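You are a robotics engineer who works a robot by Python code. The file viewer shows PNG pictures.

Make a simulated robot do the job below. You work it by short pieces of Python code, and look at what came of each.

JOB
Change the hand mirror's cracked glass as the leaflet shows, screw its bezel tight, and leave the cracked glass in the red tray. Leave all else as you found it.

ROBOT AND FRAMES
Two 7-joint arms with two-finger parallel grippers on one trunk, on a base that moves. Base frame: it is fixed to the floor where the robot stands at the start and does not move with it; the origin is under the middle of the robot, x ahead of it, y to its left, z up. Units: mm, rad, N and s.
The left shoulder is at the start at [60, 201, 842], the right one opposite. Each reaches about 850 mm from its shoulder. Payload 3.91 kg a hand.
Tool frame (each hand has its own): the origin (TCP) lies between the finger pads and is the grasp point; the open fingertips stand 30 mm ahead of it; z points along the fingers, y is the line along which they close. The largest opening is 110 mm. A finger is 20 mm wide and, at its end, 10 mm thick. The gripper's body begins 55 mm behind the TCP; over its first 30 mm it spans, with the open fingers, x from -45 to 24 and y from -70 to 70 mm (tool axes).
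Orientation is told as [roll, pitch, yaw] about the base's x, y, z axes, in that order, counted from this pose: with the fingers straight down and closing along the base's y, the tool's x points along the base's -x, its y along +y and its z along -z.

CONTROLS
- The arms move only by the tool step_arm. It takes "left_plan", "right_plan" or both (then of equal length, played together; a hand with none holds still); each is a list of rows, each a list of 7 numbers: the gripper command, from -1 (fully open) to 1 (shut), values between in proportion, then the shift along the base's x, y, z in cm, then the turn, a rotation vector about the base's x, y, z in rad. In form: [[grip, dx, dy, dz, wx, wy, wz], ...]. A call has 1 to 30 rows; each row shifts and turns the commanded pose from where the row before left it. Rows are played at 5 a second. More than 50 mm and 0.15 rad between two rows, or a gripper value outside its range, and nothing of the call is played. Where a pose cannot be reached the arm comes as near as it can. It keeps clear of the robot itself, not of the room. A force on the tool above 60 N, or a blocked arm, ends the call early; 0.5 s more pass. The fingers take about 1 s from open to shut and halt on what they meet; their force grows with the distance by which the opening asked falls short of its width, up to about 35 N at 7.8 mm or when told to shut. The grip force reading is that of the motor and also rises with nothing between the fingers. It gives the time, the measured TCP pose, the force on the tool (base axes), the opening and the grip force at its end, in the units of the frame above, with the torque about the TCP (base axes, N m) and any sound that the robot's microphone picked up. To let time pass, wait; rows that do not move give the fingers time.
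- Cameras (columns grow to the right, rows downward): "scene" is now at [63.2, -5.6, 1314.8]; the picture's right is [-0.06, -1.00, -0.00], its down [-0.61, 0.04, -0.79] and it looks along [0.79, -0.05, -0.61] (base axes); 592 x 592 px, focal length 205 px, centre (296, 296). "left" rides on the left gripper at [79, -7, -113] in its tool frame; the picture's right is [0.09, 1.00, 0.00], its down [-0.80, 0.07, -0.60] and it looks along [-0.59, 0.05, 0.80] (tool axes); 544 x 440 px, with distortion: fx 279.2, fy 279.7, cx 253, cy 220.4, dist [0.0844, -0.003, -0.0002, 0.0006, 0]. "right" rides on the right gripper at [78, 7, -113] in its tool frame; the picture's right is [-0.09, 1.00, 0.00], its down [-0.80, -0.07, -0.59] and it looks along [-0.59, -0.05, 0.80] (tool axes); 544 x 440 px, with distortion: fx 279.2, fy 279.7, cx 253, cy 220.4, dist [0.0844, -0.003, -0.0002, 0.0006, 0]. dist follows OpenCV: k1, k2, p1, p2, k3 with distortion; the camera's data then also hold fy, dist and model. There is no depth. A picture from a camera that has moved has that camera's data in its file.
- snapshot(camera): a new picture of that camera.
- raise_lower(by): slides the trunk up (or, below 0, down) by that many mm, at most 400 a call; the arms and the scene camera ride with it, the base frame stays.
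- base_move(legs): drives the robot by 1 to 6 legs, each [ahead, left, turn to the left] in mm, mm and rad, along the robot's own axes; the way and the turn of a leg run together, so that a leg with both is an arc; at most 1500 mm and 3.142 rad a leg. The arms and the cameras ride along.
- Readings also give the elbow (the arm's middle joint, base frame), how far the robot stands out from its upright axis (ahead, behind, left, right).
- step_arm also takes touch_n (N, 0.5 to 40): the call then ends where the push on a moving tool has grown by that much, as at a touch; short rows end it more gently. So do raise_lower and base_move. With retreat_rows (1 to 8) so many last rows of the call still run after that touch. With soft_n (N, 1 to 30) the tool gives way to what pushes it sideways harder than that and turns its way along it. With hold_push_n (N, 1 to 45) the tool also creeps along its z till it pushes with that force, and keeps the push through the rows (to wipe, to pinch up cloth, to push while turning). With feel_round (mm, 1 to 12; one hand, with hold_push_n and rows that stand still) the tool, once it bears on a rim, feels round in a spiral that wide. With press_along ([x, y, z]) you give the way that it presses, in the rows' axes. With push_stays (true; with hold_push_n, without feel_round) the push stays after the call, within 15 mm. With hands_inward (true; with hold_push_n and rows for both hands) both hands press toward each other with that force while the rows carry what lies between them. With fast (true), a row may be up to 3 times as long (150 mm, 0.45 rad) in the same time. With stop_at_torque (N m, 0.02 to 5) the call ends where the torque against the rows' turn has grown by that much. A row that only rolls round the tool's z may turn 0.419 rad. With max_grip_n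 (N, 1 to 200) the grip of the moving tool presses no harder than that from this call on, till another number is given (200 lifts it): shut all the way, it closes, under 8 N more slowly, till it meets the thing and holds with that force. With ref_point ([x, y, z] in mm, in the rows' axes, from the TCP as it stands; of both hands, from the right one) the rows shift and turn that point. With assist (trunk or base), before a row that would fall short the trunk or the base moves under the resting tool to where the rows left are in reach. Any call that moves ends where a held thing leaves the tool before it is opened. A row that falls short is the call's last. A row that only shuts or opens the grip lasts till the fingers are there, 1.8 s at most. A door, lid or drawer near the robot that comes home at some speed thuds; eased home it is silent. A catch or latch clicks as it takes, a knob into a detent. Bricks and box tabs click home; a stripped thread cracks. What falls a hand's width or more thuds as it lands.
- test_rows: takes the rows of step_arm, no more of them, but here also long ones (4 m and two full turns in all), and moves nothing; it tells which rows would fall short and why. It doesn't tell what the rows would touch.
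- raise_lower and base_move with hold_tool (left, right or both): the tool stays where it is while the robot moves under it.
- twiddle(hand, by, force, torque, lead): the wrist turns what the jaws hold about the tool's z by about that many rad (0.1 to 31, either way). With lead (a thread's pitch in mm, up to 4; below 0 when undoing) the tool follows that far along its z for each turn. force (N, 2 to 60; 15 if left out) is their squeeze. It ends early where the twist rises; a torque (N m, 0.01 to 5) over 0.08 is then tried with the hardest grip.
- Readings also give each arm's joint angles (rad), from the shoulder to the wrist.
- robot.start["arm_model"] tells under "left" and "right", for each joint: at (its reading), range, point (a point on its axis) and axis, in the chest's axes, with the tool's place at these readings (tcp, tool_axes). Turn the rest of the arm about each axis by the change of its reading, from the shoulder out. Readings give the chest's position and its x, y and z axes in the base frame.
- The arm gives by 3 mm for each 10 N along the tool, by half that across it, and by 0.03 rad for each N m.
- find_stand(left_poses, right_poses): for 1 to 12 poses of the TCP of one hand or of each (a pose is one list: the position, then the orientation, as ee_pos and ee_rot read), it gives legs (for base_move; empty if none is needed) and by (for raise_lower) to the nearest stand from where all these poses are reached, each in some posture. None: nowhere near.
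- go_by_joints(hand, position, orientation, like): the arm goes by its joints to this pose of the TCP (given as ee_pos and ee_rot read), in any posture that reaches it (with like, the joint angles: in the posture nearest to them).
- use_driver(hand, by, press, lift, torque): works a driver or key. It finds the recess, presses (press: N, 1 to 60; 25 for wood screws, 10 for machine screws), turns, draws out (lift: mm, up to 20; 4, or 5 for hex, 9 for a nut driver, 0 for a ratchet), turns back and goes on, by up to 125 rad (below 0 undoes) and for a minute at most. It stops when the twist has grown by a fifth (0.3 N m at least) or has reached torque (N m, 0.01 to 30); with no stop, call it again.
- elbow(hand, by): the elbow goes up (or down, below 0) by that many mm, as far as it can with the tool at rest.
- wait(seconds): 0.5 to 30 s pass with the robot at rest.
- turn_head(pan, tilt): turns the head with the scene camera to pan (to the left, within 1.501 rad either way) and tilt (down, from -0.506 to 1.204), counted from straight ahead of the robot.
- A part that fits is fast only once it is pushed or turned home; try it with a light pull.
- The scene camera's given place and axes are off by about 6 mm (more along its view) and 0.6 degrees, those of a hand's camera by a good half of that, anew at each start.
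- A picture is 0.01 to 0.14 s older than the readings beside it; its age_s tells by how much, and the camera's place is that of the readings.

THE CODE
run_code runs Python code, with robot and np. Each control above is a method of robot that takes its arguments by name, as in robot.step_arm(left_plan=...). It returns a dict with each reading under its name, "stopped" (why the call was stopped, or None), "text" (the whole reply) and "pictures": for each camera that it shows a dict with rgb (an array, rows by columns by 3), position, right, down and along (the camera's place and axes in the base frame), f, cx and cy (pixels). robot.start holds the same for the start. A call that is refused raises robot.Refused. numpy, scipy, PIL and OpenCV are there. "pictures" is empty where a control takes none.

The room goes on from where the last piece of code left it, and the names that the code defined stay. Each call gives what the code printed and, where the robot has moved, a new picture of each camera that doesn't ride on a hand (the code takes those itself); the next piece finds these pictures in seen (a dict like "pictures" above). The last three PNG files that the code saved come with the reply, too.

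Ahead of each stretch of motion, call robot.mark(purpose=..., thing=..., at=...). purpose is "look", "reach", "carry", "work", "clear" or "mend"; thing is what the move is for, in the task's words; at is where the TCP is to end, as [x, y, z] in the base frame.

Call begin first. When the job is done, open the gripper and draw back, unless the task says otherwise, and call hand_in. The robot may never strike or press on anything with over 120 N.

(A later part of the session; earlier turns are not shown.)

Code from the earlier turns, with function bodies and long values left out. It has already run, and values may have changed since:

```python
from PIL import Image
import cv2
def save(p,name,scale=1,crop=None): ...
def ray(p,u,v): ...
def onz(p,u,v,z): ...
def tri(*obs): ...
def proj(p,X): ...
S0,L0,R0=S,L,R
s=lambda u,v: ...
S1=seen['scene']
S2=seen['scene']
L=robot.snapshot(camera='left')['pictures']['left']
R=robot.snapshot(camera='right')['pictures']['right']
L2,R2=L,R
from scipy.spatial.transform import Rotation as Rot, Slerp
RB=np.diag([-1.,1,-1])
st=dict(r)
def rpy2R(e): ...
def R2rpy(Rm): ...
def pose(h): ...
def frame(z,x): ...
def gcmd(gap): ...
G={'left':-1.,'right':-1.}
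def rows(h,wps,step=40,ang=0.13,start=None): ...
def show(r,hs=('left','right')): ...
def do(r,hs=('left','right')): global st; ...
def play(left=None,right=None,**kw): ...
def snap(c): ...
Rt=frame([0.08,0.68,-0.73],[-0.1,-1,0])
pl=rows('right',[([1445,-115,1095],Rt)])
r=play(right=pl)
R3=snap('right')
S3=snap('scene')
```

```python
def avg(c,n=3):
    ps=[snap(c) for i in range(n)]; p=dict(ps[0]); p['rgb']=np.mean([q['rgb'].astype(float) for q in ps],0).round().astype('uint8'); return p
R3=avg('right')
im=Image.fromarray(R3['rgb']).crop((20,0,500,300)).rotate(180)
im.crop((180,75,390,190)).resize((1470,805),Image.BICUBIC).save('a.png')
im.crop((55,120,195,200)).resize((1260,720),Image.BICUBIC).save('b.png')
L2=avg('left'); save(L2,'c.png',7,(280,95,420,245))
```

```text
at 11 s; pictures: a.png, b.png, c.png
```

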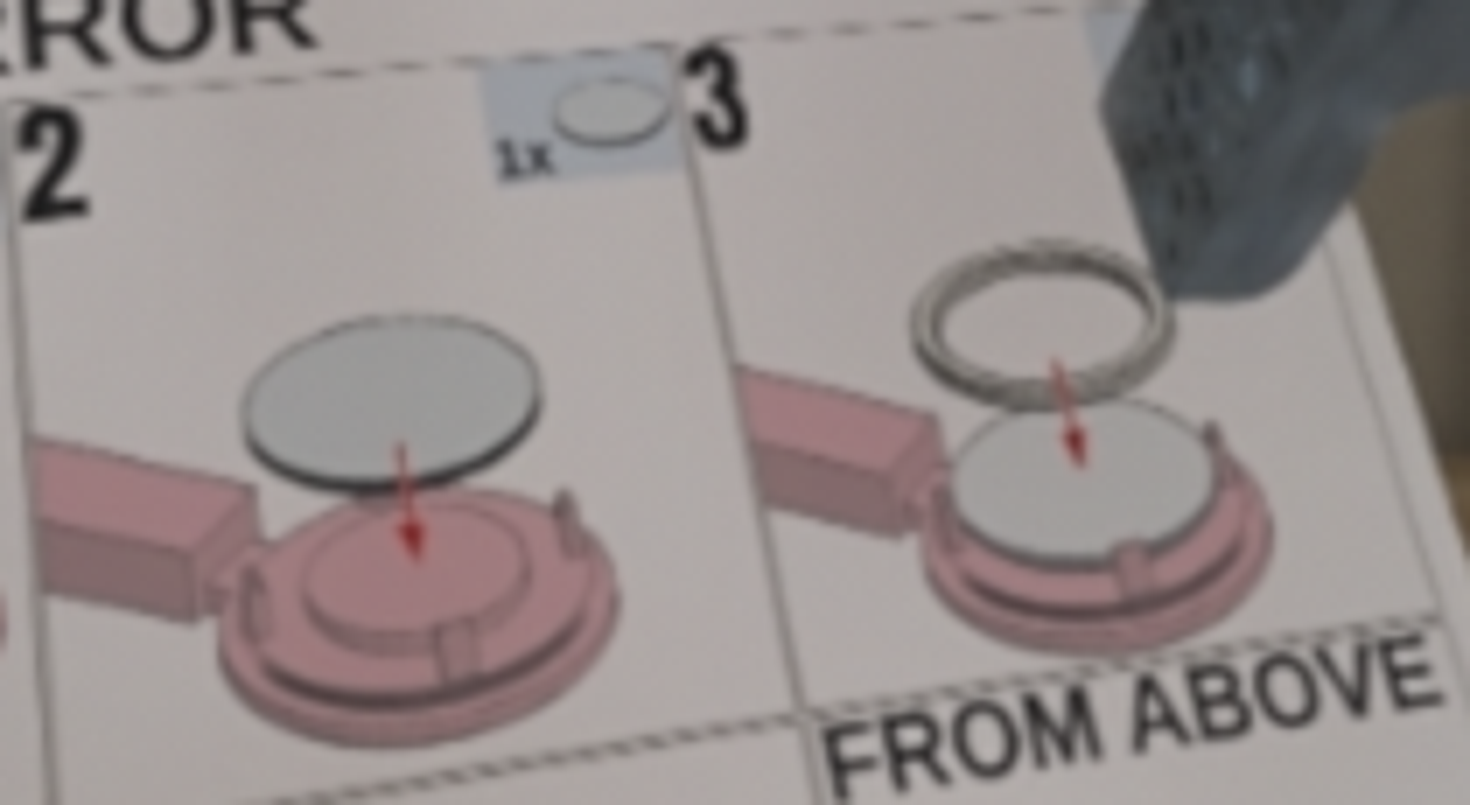

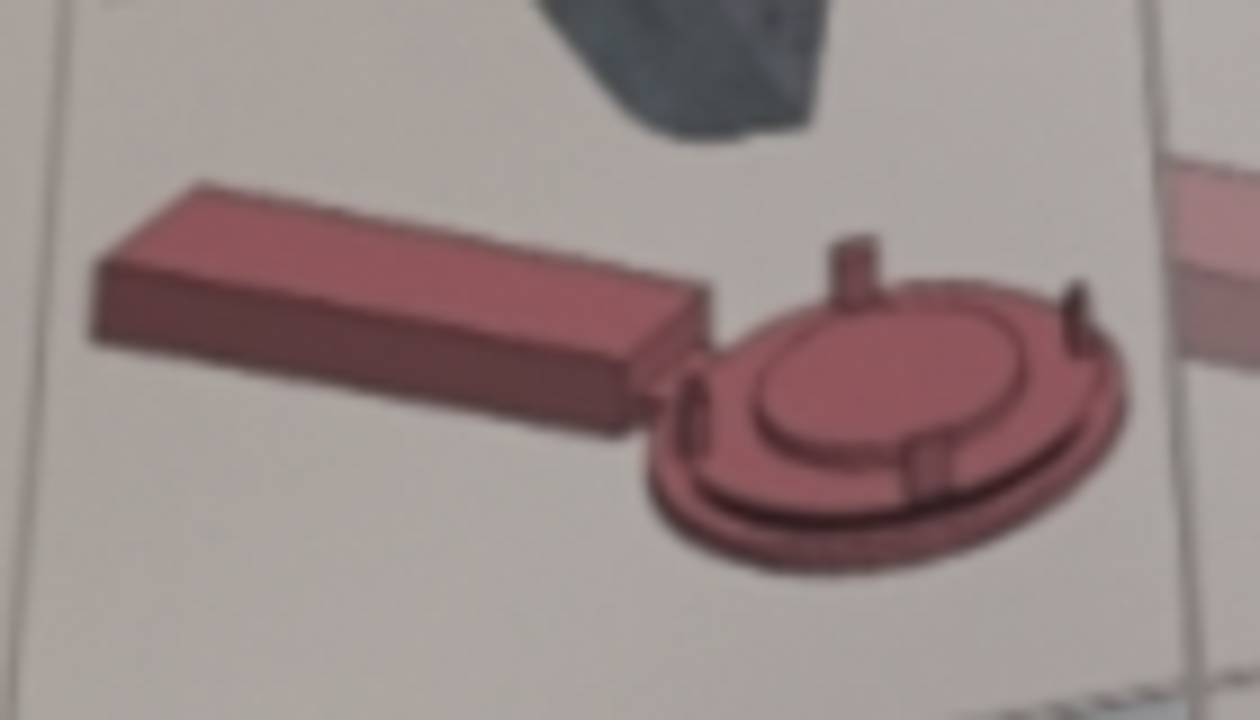

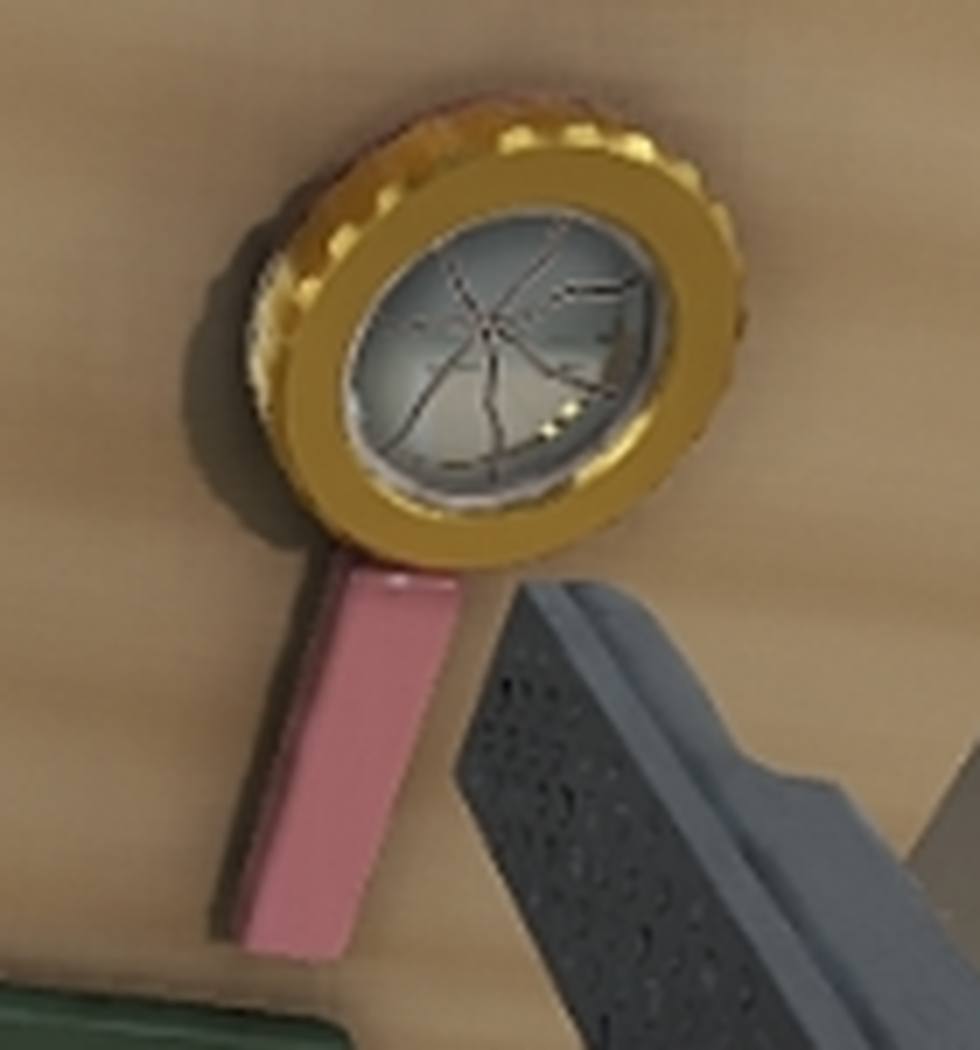

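```python
S3=avg('scene')
s3=lambda u,v:(S3,190+u/7-.43,190+v/7-.43)
s0=lambda u,v:(S0,215+u/12-.46,175+v/12-.46)
r3=lambda u,v:(R3,20+480-u/3-.5,300-v/3-.5)
print('leaf TL',tri(s3(58,348),s0(500,262),r3(170,230)))
print('leaf TR',tri(s3(724,150),s0(521,95)))
print('leaf BL',tri(s3(355,960),(R2,395/2,448/2)))
print('leaf BR',tri(s3(891,615),r3(1303,860)))
for z in (805,815,825):
    print(z,[onz(*a,z).round() for a in (s3(27,612),s3(100,700),s3(158,578),s0(170,692),s0(370,692))])
print('tray bottom',onz(*s3(108,722),795),onz(*s3(205,680),795))
save(S3,'s.png',2)
save(S3,'a.png',14,(170,255,245,325))
# base outline
for z in (250,300,400,600):
    print(z,[onz(S0,u,v,z).round()[:2] for u,v in ((300,485),(240,492),(190,517),(375,500))],[onz(S1,u,v,z).round()[:2] for u,v in ((173,590),(220,525),(290,462),(362,505),(412,560),(408,590))])
```

```text
leaf TL (array([1251.4,  135.1, 1070.8]), [0.6, 1.3, 1.5])
leaf TR (array([1666.1,  160.8, 1070.1]), [1.4, 1.4])
leaf BL (array([1271.2,   19. ,  767.8]), [2.7, 2.7])
leaf BR (array([1712. ,   45.9,  773.9]), [2.3, 2.3])
805 [array([1266.,  406.,  805.]), array([1258.,  278.,  805.]), array([1348.,  387.,  805.]), array([1459.,  371.,  805.]), array([1453.,  258.,  805.])]
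815 [array([1262.,  388.,  815.]), array([1254.,  263.,  815.]), array([1342.,  370.,  815.]), array([1432.,  364.,  815.]), array([1425.,  253.,  815.])]
825 [array([1258.,  371.,  825.]), array([1250.,  248.,  825.]), array([1336.,  353.,  825.]), array([1405.,  356.,  825.]), array([1398.,  247.,  825.])]
tray bottom [1255.75544684  268.07274534  795.        ] [1318.83461653  268.37430014  795.        ]
250 [array([243., -32.]), array([237., 197.]), array([182., 364.]), array([ 186., -307.])] [array([259., 228.]), array([276.,  64.]), array([ 227., -227.]), array([ -52., -323.]), array([-230., -324.]), array([-242., -260.])]
300 [array([235., -31.]), array([229., 188.]), array([176., 347.]), array([ 180., -292.])] [array([248., 214.]), array([265.,  58.]), array([ 218., -220.]), array([ -48., -311.]), array([-217., -312.]), array([-229., -251.])]
400 [array([218., -28.]), array([213., 169.]), array([165., 312.]), array([ 168., -264.])] [array([227., 187.]), array([242.,  46.]), array([ 200., -205.]), array([ -39., -287.]), array([-192., -288.]), array([-203., -232.])]
600 [array([184., -23.]), array([180., 131.]), array([143., 243.]), array([ 145., -208.])] [array([185., 132.]), array([197.,  22.]), array([ 164., -174.]), array([ -23., -239.]), array([-142., -239.]), array([-151., -196.])]
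at 11 s; pictures: s.png, a.png
```

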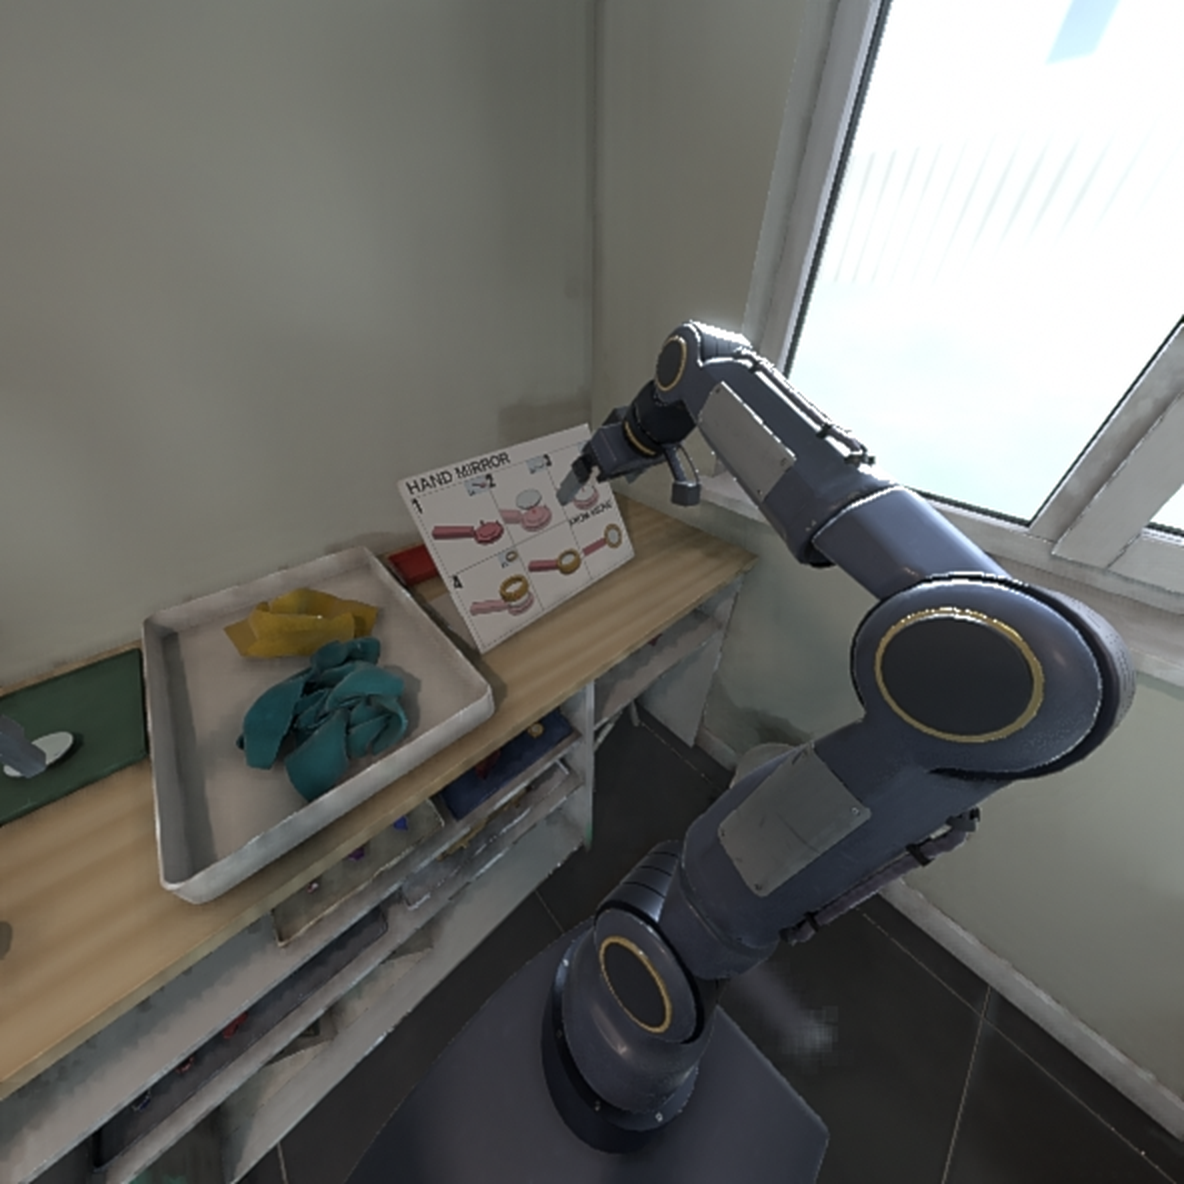

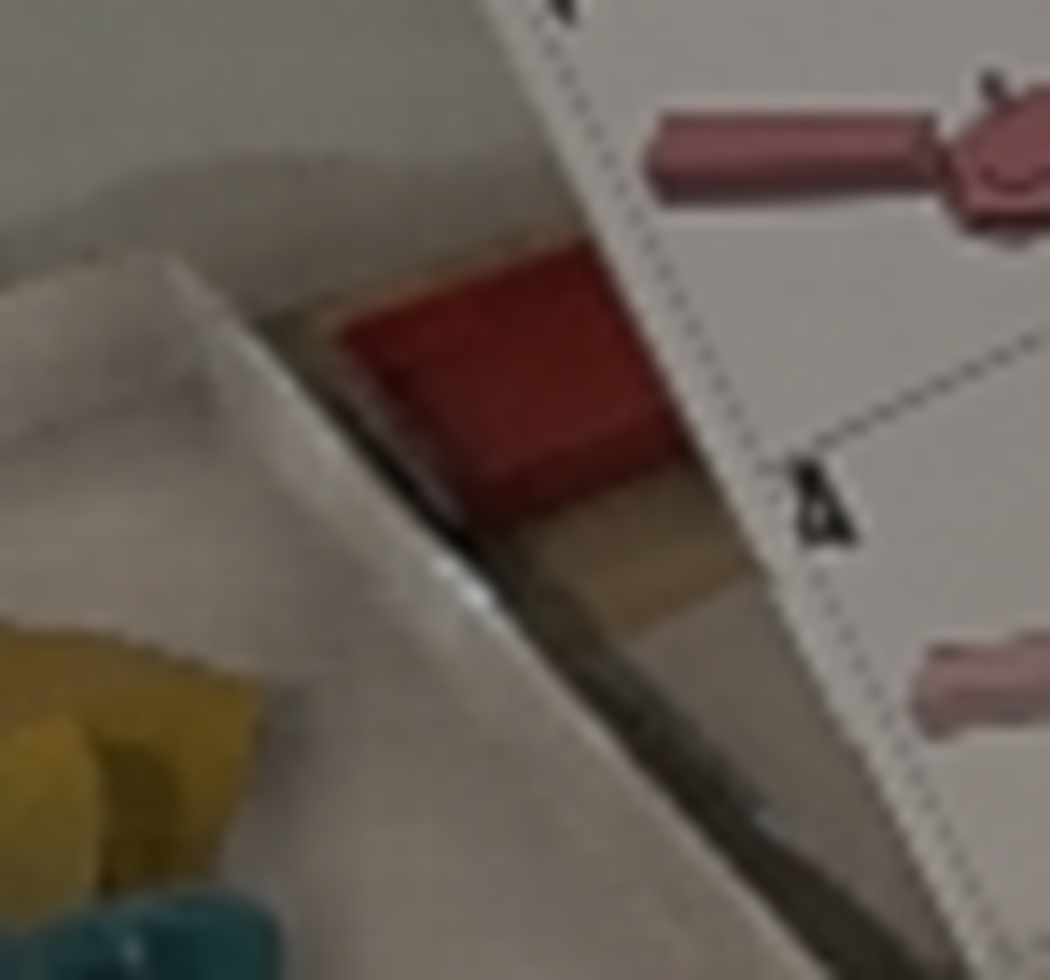

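```python
h2=lambda p,u,v:(p,u/2-.25,v/2-.25)
c7=lambda u,v:(L2,280+u/7-.43,95+v/7-.43)
print('corner',tri(h2(L2,1040,77),h2(R0,617,474),s(897,793)))
print('handle end mid',tri(c7(293,955),h2(L0,401,477)))
print('green corner',tri(h2(L2,660,485),h2(L0,434,452)))
print('bezel ctr',tri(c7(510,358),s(723,646),(S1,140,333.5)))
def fitc(P):
    P=np.array(P)[:,:2];A=np.c_[2*P,np.ones(len(P))];c=np.linalg.lstsq(A,(P**2).sum(1),rcond=None)[0]
    rr=np.sqrt(c[2]+c[0]**2+c[1]**2);return c[:2].round(2),round(2*rr,2),round(float(np.std(np.linalg.norm(P-c[:2],axis=1))),2)
for z in (815,822,830):
    print(z,fitc([onz(*c7(u,v),z) for u,v in [(550,203),(345,400),(470,513),(678,330),(620,460),(420,255)]]),fitc([onz(*c7(u,v),z) for u,v in [(560,148),(287,410),(450,567),(738,310),(660,490),(385,218)]]))
print([onz(*c7(u,v),811).round(1) for u,v in [(245,950),(342,960),(352,580),(462,586)]])
AM=robot.start['arm_model']
def fk(h,q,chest=None,axes=None):
    m=AM[h];T=np.eye(4);pts=[]
    for i in range(7):
        a=np.array(m['axis'][i]);p=np.array(m['point'][i]);pts.append(T[:3,:3]@p+T[:3,3])
        Rm=Rot.from_rotvec(a/np.linalg.norm(a)*(q[i]-m['at'][i])).as_matrix();M=np.eye(4);M[:3,:3]=Rm;M[:3,3]=p-Rm@p;T=T@M
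    pts.append(T[:3,:3]@np.array(m['tcp'])+T[:3,3]);Rt=T[:3,:3]@np.array(m['tool_axes']).T
    C=np.array(st['chest position'] if chest is None else chest);A=np.array(st['chest axes']).T if axes is None else axes
    return np.array(pts)@A.T+C,A@Rt
for q4 in (0.035,0.2,0.4,0.6,0.8):
    P,_=fk('right',[0,0,0,q4,0,0,0]);print(q4,np.linalg.norm(P[5]-P[1]))
print(fk('right',st['right_joint angles'])[0].round())
# shelf front at floor, from S3
print([onz(*h2(S3,u,v),0).round() for u,v in [(586,850),(693,745),(400,1000),(250,1150)]])
print([onz(*h2(S3,u,v),795).round() for u,v in [(757,555),(590,672),(300,880),(0,1088)]])
print('post foot',tri(h2(S3,588,850),h2(R2,381,82)))
```

```text
corner (array([ 548.9, -150.1,  795.5]), [2.5, 4.2, 2.9])
handle end mid (array([679.1, 104.5, 810.9]), [1.0, 1.0])
green corner (array([657.3, 129.4, 804.9]), [0.6, 0.6])
bezel ctr (array([683.5, -36.7, 825.7]), [0.3, 4.6, 4.7])
815 (array([678.44, -31.46]), np.float64(55.8), 0.5) (array([678.39, -30.39]), np.float64(75.49), 0.46)
822 (array([681.34, -33.95]), np.float64(54.62), 0.48) (array([681.3, -32.9]), np.float64(73.9), 0.45)
830 (array([684.66, -36.79]), np.float64(53.27), 0.47) (array([684.61, -35.77]), np.float64(72.08), 0.44)
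[array([689.4, 103.4, 811. ]), array([667.9, 103.5, 811. ]), array([692.2,  13.4, 811. ]), array([671.3,  12.2, 811. ])]
0.035 649.9320186720636
0.2 646.7937554358791
0.4 637.1056453756502
0.6 621.06342514335
0.8 598.8282256090348
[[1135. -468.  691.]
 [1191. -466.  842.]
 [1225. -484.  936.]
 [1306. -526. 1154.]
 [1345. -439. 1182.]
 [1429. -254. 1243.]
 [1435. -206. 1192.]
 [1447. -114. 1094.]]
[array([1373., -137.,    0.]), array([1875., -154.,    0.]), array([854., -69.,   0.]), array([562., -72.,   0.])]
[array([1895., -176.,  795.]), array([1367., -165.,  795.]), array([ 937., -162.,  795.]), array([ 721., -154.,  795.])]
post foot (array([1388.7, -135.1,  -26.3]), [4.7, 4.7])
at 11 s; pictures: none, as the robot has not moved
```

```python
save(S3,'a.png',12,(0,345,60,405))
save(S0,'b.png',12,(205,263,265,323))
save(S1,'c.png',12,(0,345,60,405))
W=Image.new('RGB',(2160,720))
for i,n in enumerate('abc'): W.paste(Image.open(n+'.png'),(720*i,0))
import os
for n in 'abc': os.remove(n+'.png')
W.save('w.png')
print(tri((S3,20,377),(S0,232,293),(S1,28,373)))
```

```text
(array([740. , 209.2, 823.7]), [1.9, 5.2, 5.9])
at 11 s; pictures: none, as the robot has not moved
```

View /workdir/runs/start0/w.png

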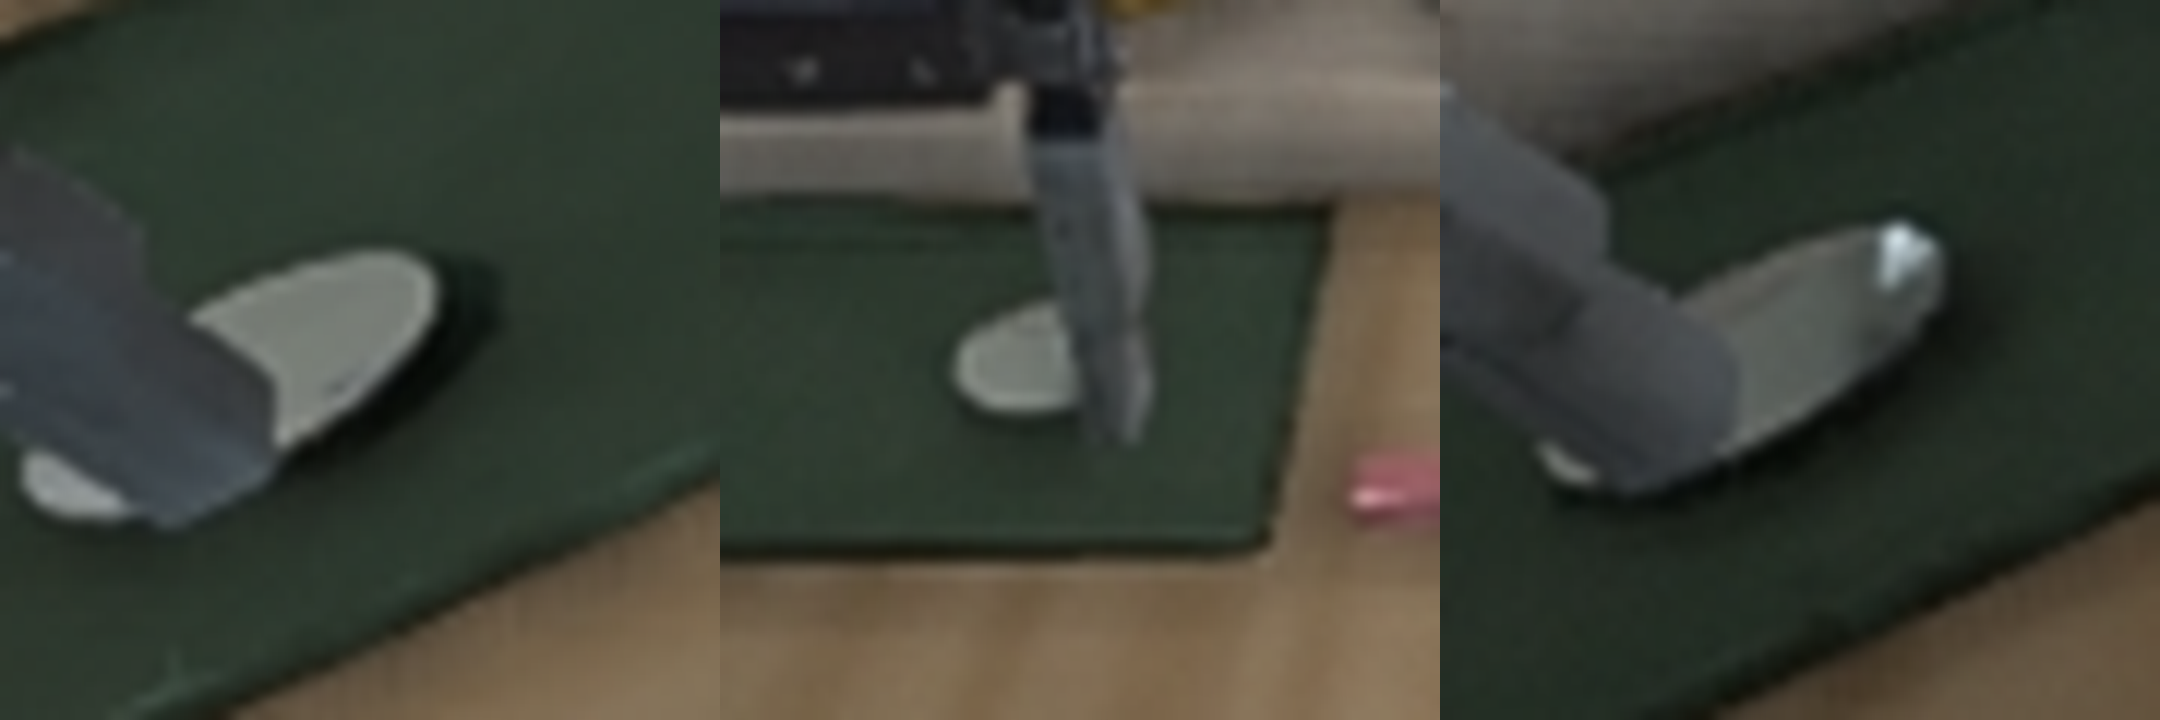

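```python
robot.mark(purpose='reach',thing='hand mirror',at=[701,17,1035])
r=do(robot.base_move(legs=[[80,120,-0.033]]))
r=do(robot.raise_lower(by=160,hold_tool='both'))
r=do(robot.turn_head(pan=0.05,tilt=0.85),())
L4=avg('left'); save(L4,'l.png',2)
S4=avg('scene'); save(S4,'s.png',4,(170,170,470,400))
```

```text
left pos [699.5, 10.7, 1034.3] rot [0.0, 0.003, 1.575] F [0.5, -0.2, 0.5] T [0.02, 0.03, 0.0] gap 110.1 gf 0.0 q [-0.379, 0.401, 0.012, 1.004, -0.342, 1.859, 0.312] elb [606.4, -275.3, 1152.4]
right pos [1340.7, -51.5, 1092.8] rot [-0.027, -0.753, 1.456] F [-0.2, -0.5, -0.5] T [-0.03, -0.02, 0.0] gap 109.9 gf 0.1 q [0.012, -0.188, -0.304, 1.323, -0.182, 1.14, -0.346] elb [1186.8, -457.3, 1154.0]
stopped: None | clock 13.0 | base [867.1, -457.6, 1.58] chest [872.3, -457.1, 841.6]
left pos [700.2, 11.2, 1033.3] rot [0.002, 0.003, 1.575] F [0.1, -0.4, 0.2] T [0.02, -0.03, 0.0] gap 110.1 gf 0.1 q [-0.278, 0.386, -0.019, 1.515, -0.34, 1.349, 0.354] elb [595.8, -275.7, 1309.7]
right pos [1340.4, -50.2, 1092.8] rot [-0.027, -0.753, 1.456] F [-0.1, -0.3, -0.4] T [0.0, -0.02, 0.02] gap 109.9 gf 0.0 q [0.024, -0.202, -0.492, 1.815, -0.068, 0.641, -0.525] elb [1184.9, -462.9, 1313.4]
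stopped: None | clock 15.9 | base [867.2, -457.7, 1.58] chest [872.4, -456.4, 1001.2]
stopped: None | clock 17.5 | base [867.2, -457.7, 1.58] chest [872.4, -456.4, 1001.1]
at 17 s; pictures: scene, l.png, s.png
```

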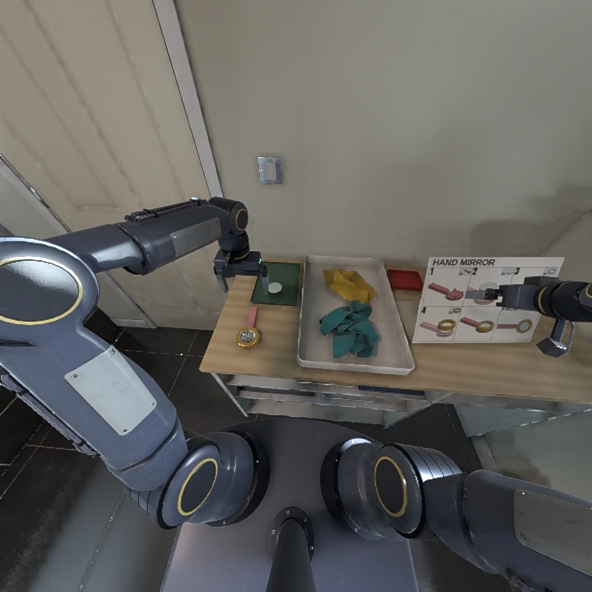

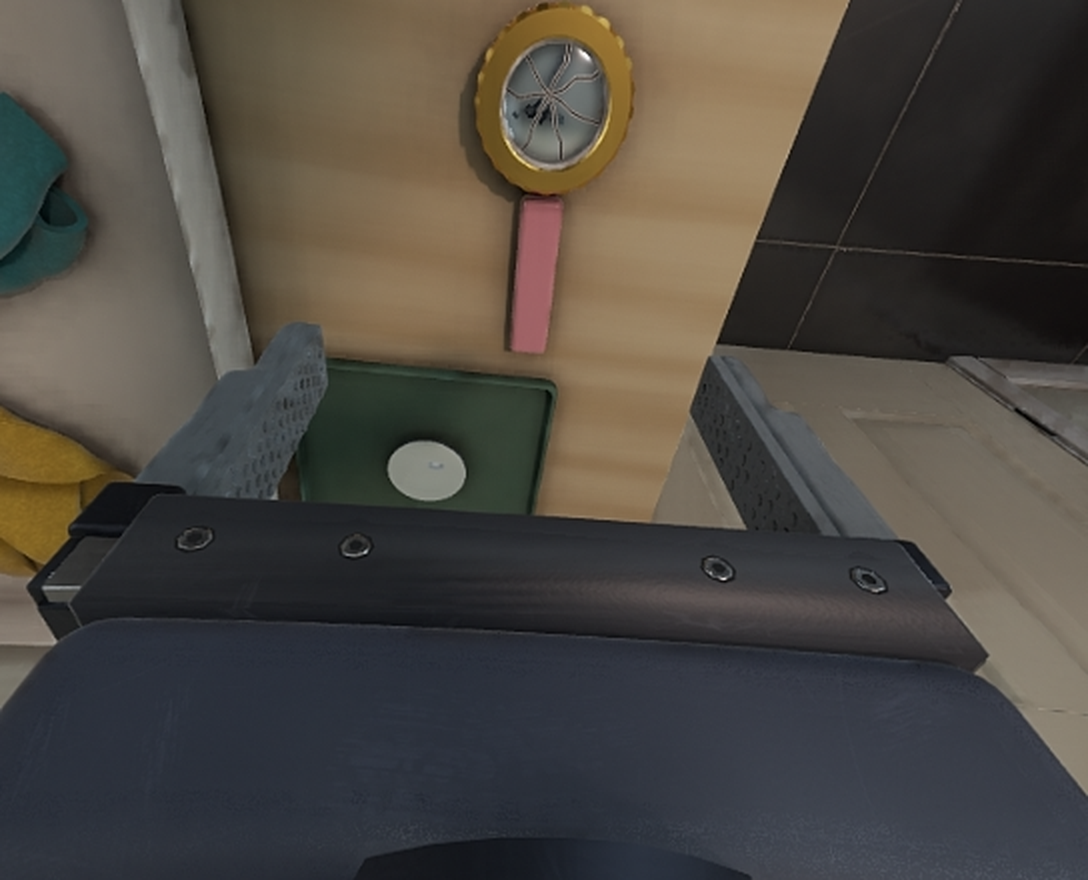

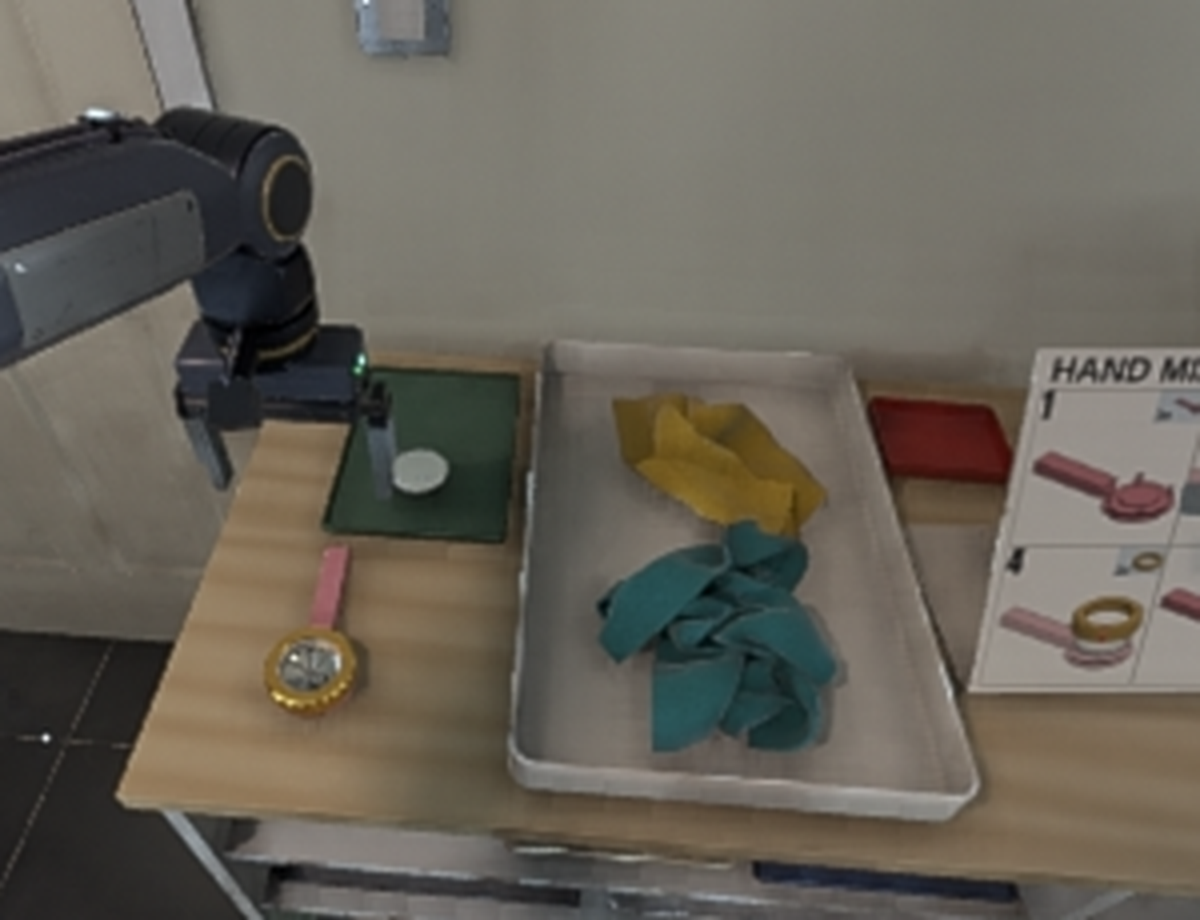

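```python
def zoom(p,box,sc,name,marks=None):
    im=Image.fromarray(p['rgb']).crop(box);im=np.array(im.resize((im.width*sc,im.height*sc),Image.BICUBIC))
    for P,col in (marks or []):
        for u,v in proj(p,P):
            cv2.circle(im,(int(round((u+.5-box[0])*sc)),int(round((v+.5-box[1])*sc))),1,col,-1)
    if name: Image.fromarray(im).save(name)
    return im
def circ(c,d,n=48):
    t=np.linspace(0,2*np.pi,n,endpoint=False);return np.array(c,float)+d/2*np.stack([np.cos(t),np.sin(t),0*t],1)
zoom(L4,(220,0,335,115),9,'a.png')
zoom(L4,(150,150,300,265),8,'b.png')
s4=lambda u,v:(S4,170+u/4-.37,170+v/4-.37)
for z in (815,): print([onz(*s4(u,v),z).round() for u,v in [(868,398),(992,405),(1015,468),(890,462)]])
print('tray near-left top',tri(s4(512,755),h2(L2,400,72)))
print('tray near-right top',tri(s4(972,790),h2(R2,445,293)))
print([onz(*s4(u,v),848).round() for u,v in [(545,343),(848,355),(972,790),(512,755)]])
print('leaf',tri(s4(1036,348),s3(58,348),r3(170,230)),onz(*s4(968,692),795).round(), onz(*s4(908,523),795).round())
```

```text
[array([1254.,  351.,  815.]), array([1396.,  347.,  815.]), array([1386.,  244.,  815.]), array([1253.,  246.,  815.])]
tray near-left top (array([ 858.9, -123.3,  840.9]), [1.4, 1.4])
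tray near-right top (array([1217.9, -122. ,  829.3]), [5.6, 5.6])
[array([872., 392., 848.]), array([1229.,  389.,  848.]), array([1207., -136.,  848.]), array([ 858., -127.,  848.])]
leaf (array([1250.7,  130.1, 1069. ]), [7.8, 3.6, 5.1]) [1262.  -22.  795.] [1261.  176.  795.]
at 17 s; pictures: a.png, b.png
```

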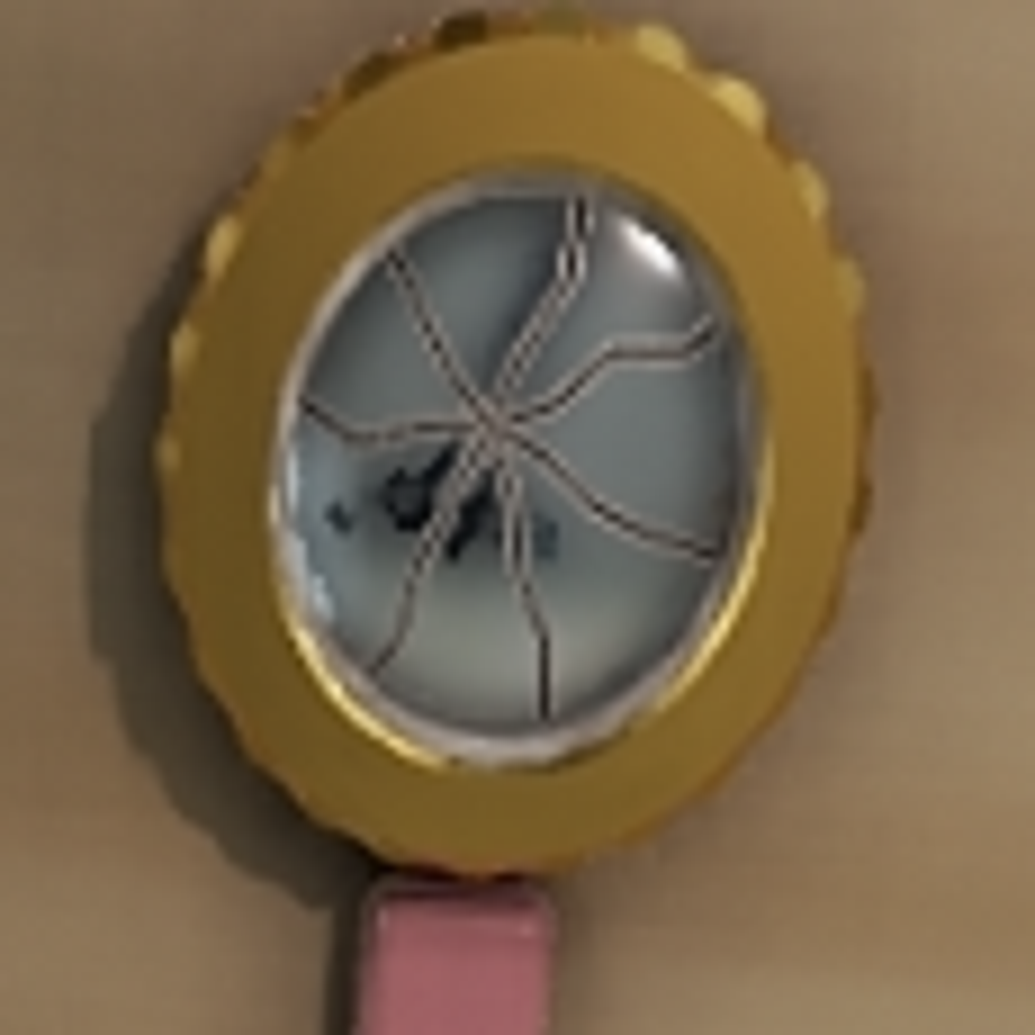

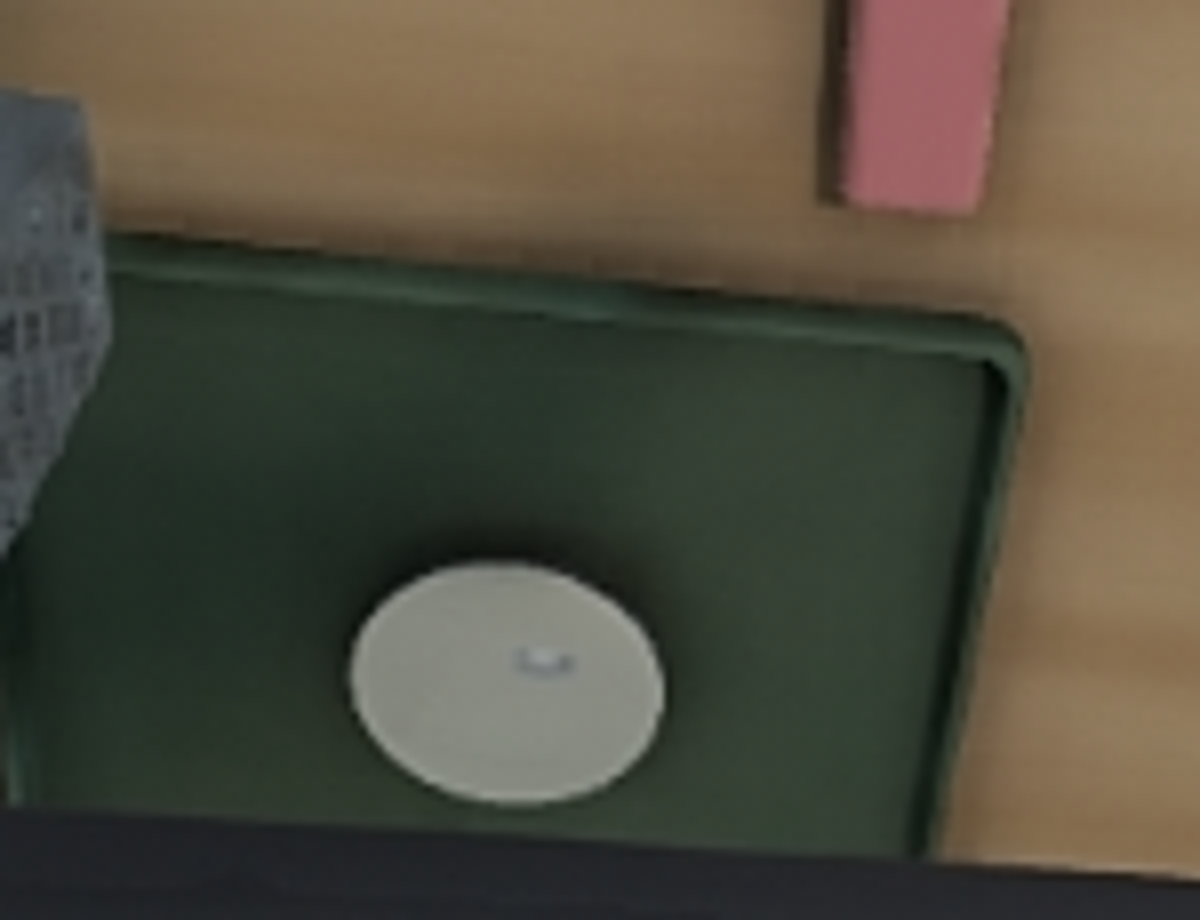

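```python
def Z(p,box,sc): return lambda u,v:(p,box[0]+u/sc-.5,box[1]+v/sc-.5)
a4=Z(L4,(220,0),9);b4=Z(L4,(150,150),8)
print('crack',tri(a4(494,426),c7(489,328)))
print('h corners',tri(b4(846,207),c7(245,950)),tri(b4(978,215),c7(342,960)),tri(a4(375,915),c7(352,580)),tri(a4(545,928),c7(462,586)))
for z in (815,822,830):
    print(z,fitc([onz(*a4(u,v),z) for u,v in [(535,162),(268,510),(490,775),(775,440),(370,232),(700,685),(330,690),(710,250)]]),fitc([onz(*a4(u,v),z) for u,v in [(550,5),(158,470),(877,400),(470,878),(205,245),(860,280),(820,680),(240,760)]]))
for z in (805,810,815,820):
    print('new',z,fitc([onz(*b4(u,v),z) for u,v in [(350,675),(665,690),(505,561),(512,804),(395,595),(625,770),(620,600),(395,765)]]),onz(*s4(419,471),z).round(1),onz(S3,230/12-.5,345+385/12-.5,z).round(1))
print(onz(*s4(310,665),825))
print([onz(*h2(L4,u,v),841).round() for u,v in [(160,0),(237,360)]],[onz(*h2(L4,u,v),795).round() for u,v in [(186,0),(254,360)]])
```

```text
crack (array([684.9, -39.4, 817. ]), [0.9, 0.9])
h corners (array([689.6, 102.4, 811.9]), [0.3, 0.3]) (array([667.8, 102.4, 811.6]), [0.7, 0.7]) (array([692.3,  11.4, 813. ]), [1.1, 1.1]) (array([670.8,  11.4, 811.1]), [0.9, 0.9])
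815 (array([680.36, -34.13]), np.float64(56.51), 0.29) (array([681.02, -34.21]), np.float64(80.07), 0.51)
822 (array([680.96, -34.85]), np.float64(55.32), 0.28) (array([681.6 , -34.94]), np.float64(78.38), 0.5)
830 (array([681.64, -35.68]), np.float64(53.95), 0.27) (array([682.27, -35.77]), np.float64(76.44), 0.49)
new 805 (array([745.15, 215.93]), np.float64(61.76), 0.47) [738.9 214.4 805. ] [725.6 237.1 805. ]
new 810 (array([744.61, 211.76]), np.float64(60.86), 0.46) [739.9 209.7 810. ] [728.8 229.9 810. ]
new 815 (array([744.07, 207.59]), np.float64(59.95), 0.46) [740.9 204.9 815. ] [732.1 222.7 815. ]
new 820 (array([743.54, 203.42]), np.float64(59.04), 0.45) [741.9 200.2 820. ] [735.3 215.5 820. ]
[676.51226461 -43.49917945 825.        ]
[array([850., -56., 841.]), array([854., 109., 841.])] [array([859., -55., 795.]), array([865., 135., 795.])]
at 17 s; pictures: none, as the robot has not moved
```

```python
def Rdown(yaw): return rpy2R([0,0,yaw])
C=np.array([681.3,-35.0])
hang=np.arctan2(102.4+35,678.7-681.3); print('handle angle',hang)
turn=-0.61
ha=hang+turn; u=np.array([np.cos(ha),np.sin(ha),0]); lean=np.radians(25)
zR=-u*np.sin(lean)+np.array([0,0,-np.cos(lean)])
RH=frame(zR,u)
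tipH=np.array([*C,802.0])+u*120
PH=tipH-30*zR
print(PH,R2rpy(RH))
plR=rows('right',[(PH-70*zR+[0,0,20],RH,gcmd(50))],step=35,ang=0.125)
plL=rows('left',[([*C,885],Rdown(1.575),gcmd(98))],step=10)
print(len(plR),len(plL))
print(robot.test_rows(right_plan=plR)['text'])
print(robot.test_rows(right_plan=plR+[[0,*((70*zR-[0,0,20])/10),0,0,0]])['text'])
# sweep of the tool and its camera along the way
p,Rm=pose('right')
for row in plR:
    p=p+np.array(row[1:4])*10;Rm=Rot.from_rotvec(row[4:]).as_matrix()@Rm
    print((p+Rm[:,2]*30).round(),(p+Rm@[100,7,-113]).round(),(p-Rm[:,2]*205).round())
```

```text
handle angle 1.5897169216678184
[755.23613184  75.16825981 829.18923361] [ 0.         -0.43633231 -2.16187573]
22 16
every row is in reach
every row is in reach
[1315.  -23. 1063.] [1304. -193. 1099.] [1306. -182. 1235.]
[1287.  -16. 1054.] [1296. -186. 1092.] [1294. -174. 1228.]
[1259.  -10. 1046.] [1288. -177. 1086.] [1282. -165. 1221.]
[1231.   -4. 1037.] [1279. -166. 1079.] [1270. -153. 1214.]
[1204.    2. 1029.] [1270. -153. 1073.] [1256. -141. 1208.]
[1176.    8. 1021.] [1260. -138. 1067.] [1242. -126. 1202.]
[1149.   13. 1012.] [1249. -121. 1062.] [1227. -111. 1196.]
[1122.   19. 1004.] [1236. -102. 1056.] [1211.  -94. 1190.]
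[1095.   24.  995.] [1222.  -82. 1051.] [1193.  -76. 1184.]
[1068.   29.  986.] [1206.  -61. 1045.] [1174.  -57. 1178.]
[1041.   34.  978.] [1188.  -38. 1040.] [1154.  -37. 1172.]
[1015.   39.  969.] [1168.  -15. 1035.] [1131.  -17. 1166.]
[989.  43. 961.] [1146.    9. 1029.] [1107.    4. 1160.]
[963.  48. 952.] [1122.   34. 1024.] [1082.   25. 1154.]
[937.  53. 944.] [1095.   58. 1018.] [1054.   45. 1148.]
[912.  58. 936.] [1067.   83. 1013.] [1025.   66. 1141.]
[887.  63. 927.] [1036.  106. 1007.] [ 995.   86. 1135.]
[862.  68. 919.] [1003.  130. 1001.] [ 962.  105. 1128.]
[837.  73. 910.] [969. 152. 994.] [ 929.  123. 1121.]
[813.  78. 902.] [932. 173. 987.] [ 894.  141. 1114.]
[789.  84. 894.] [894. 193. 980.] [ 857.  157. 1106.]
[765.  89. 885.] [855. 211. 973.] [ 820.  172. 1098.]
at 17 s; pictures: scene
```

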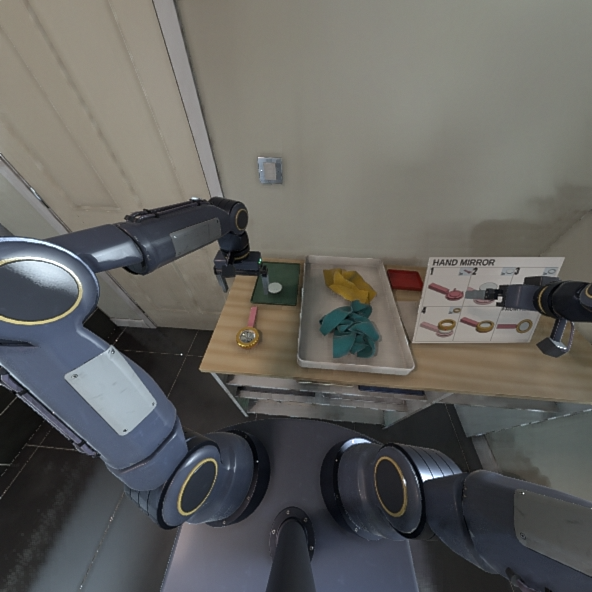

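```python
plL=rows('left',[([*C,880],Rdown(1.575),gcmd(98))],step=7.4)
robot.mark(purpose='reach',thing='bezel',at=[681,-35,845])
r=play(left=plL,right=plR)
L5=avg('left');R5=avg('right')
zoom(L5,(100,40,420,280),4,'l.png',[(circ([*C,822],55.3),(255,0,0)),(circ([*C,822],75),(0,255,0))])
save(R5,'r.png',2)
```

```text
left pos [681.6, -35.6, 880.0] rot [0.0, 0.004, 1.575] F [0.2, -0.5, -1.1] T [0.05, 0.02, 0.02] gap 97.8 gf 0.1 q [-0.187, 0.459, -0.087, 1.934, -0.422, 0.838, 0.407] elb [592.7, -250.4, 1296.3]
right pos [771.5, 99.0, 913.7] rot [0.002, -0.437, -2.166] F [0.5, 0.9, -0.5] T [0.01, 0.04, 0.0] gap 50.3 gf 0.2 q [-0.475, 1.302, -0.119, 0.538, 0.178, 1.669, -2.075] elb [961.1, -108.2, 1139.0]
stopped: None | clock 23.2 | base [867.2, -457.7, 1.58] chest [870.7, -454.4, 1001.7]
  > left joints allow a turn about the tool's z of: [3.84, -3.84]
  > right joints allow a turn about the tool's z of: [5.236, -1.047]
at 23 s; pictures: scene, l.png, r.png
```

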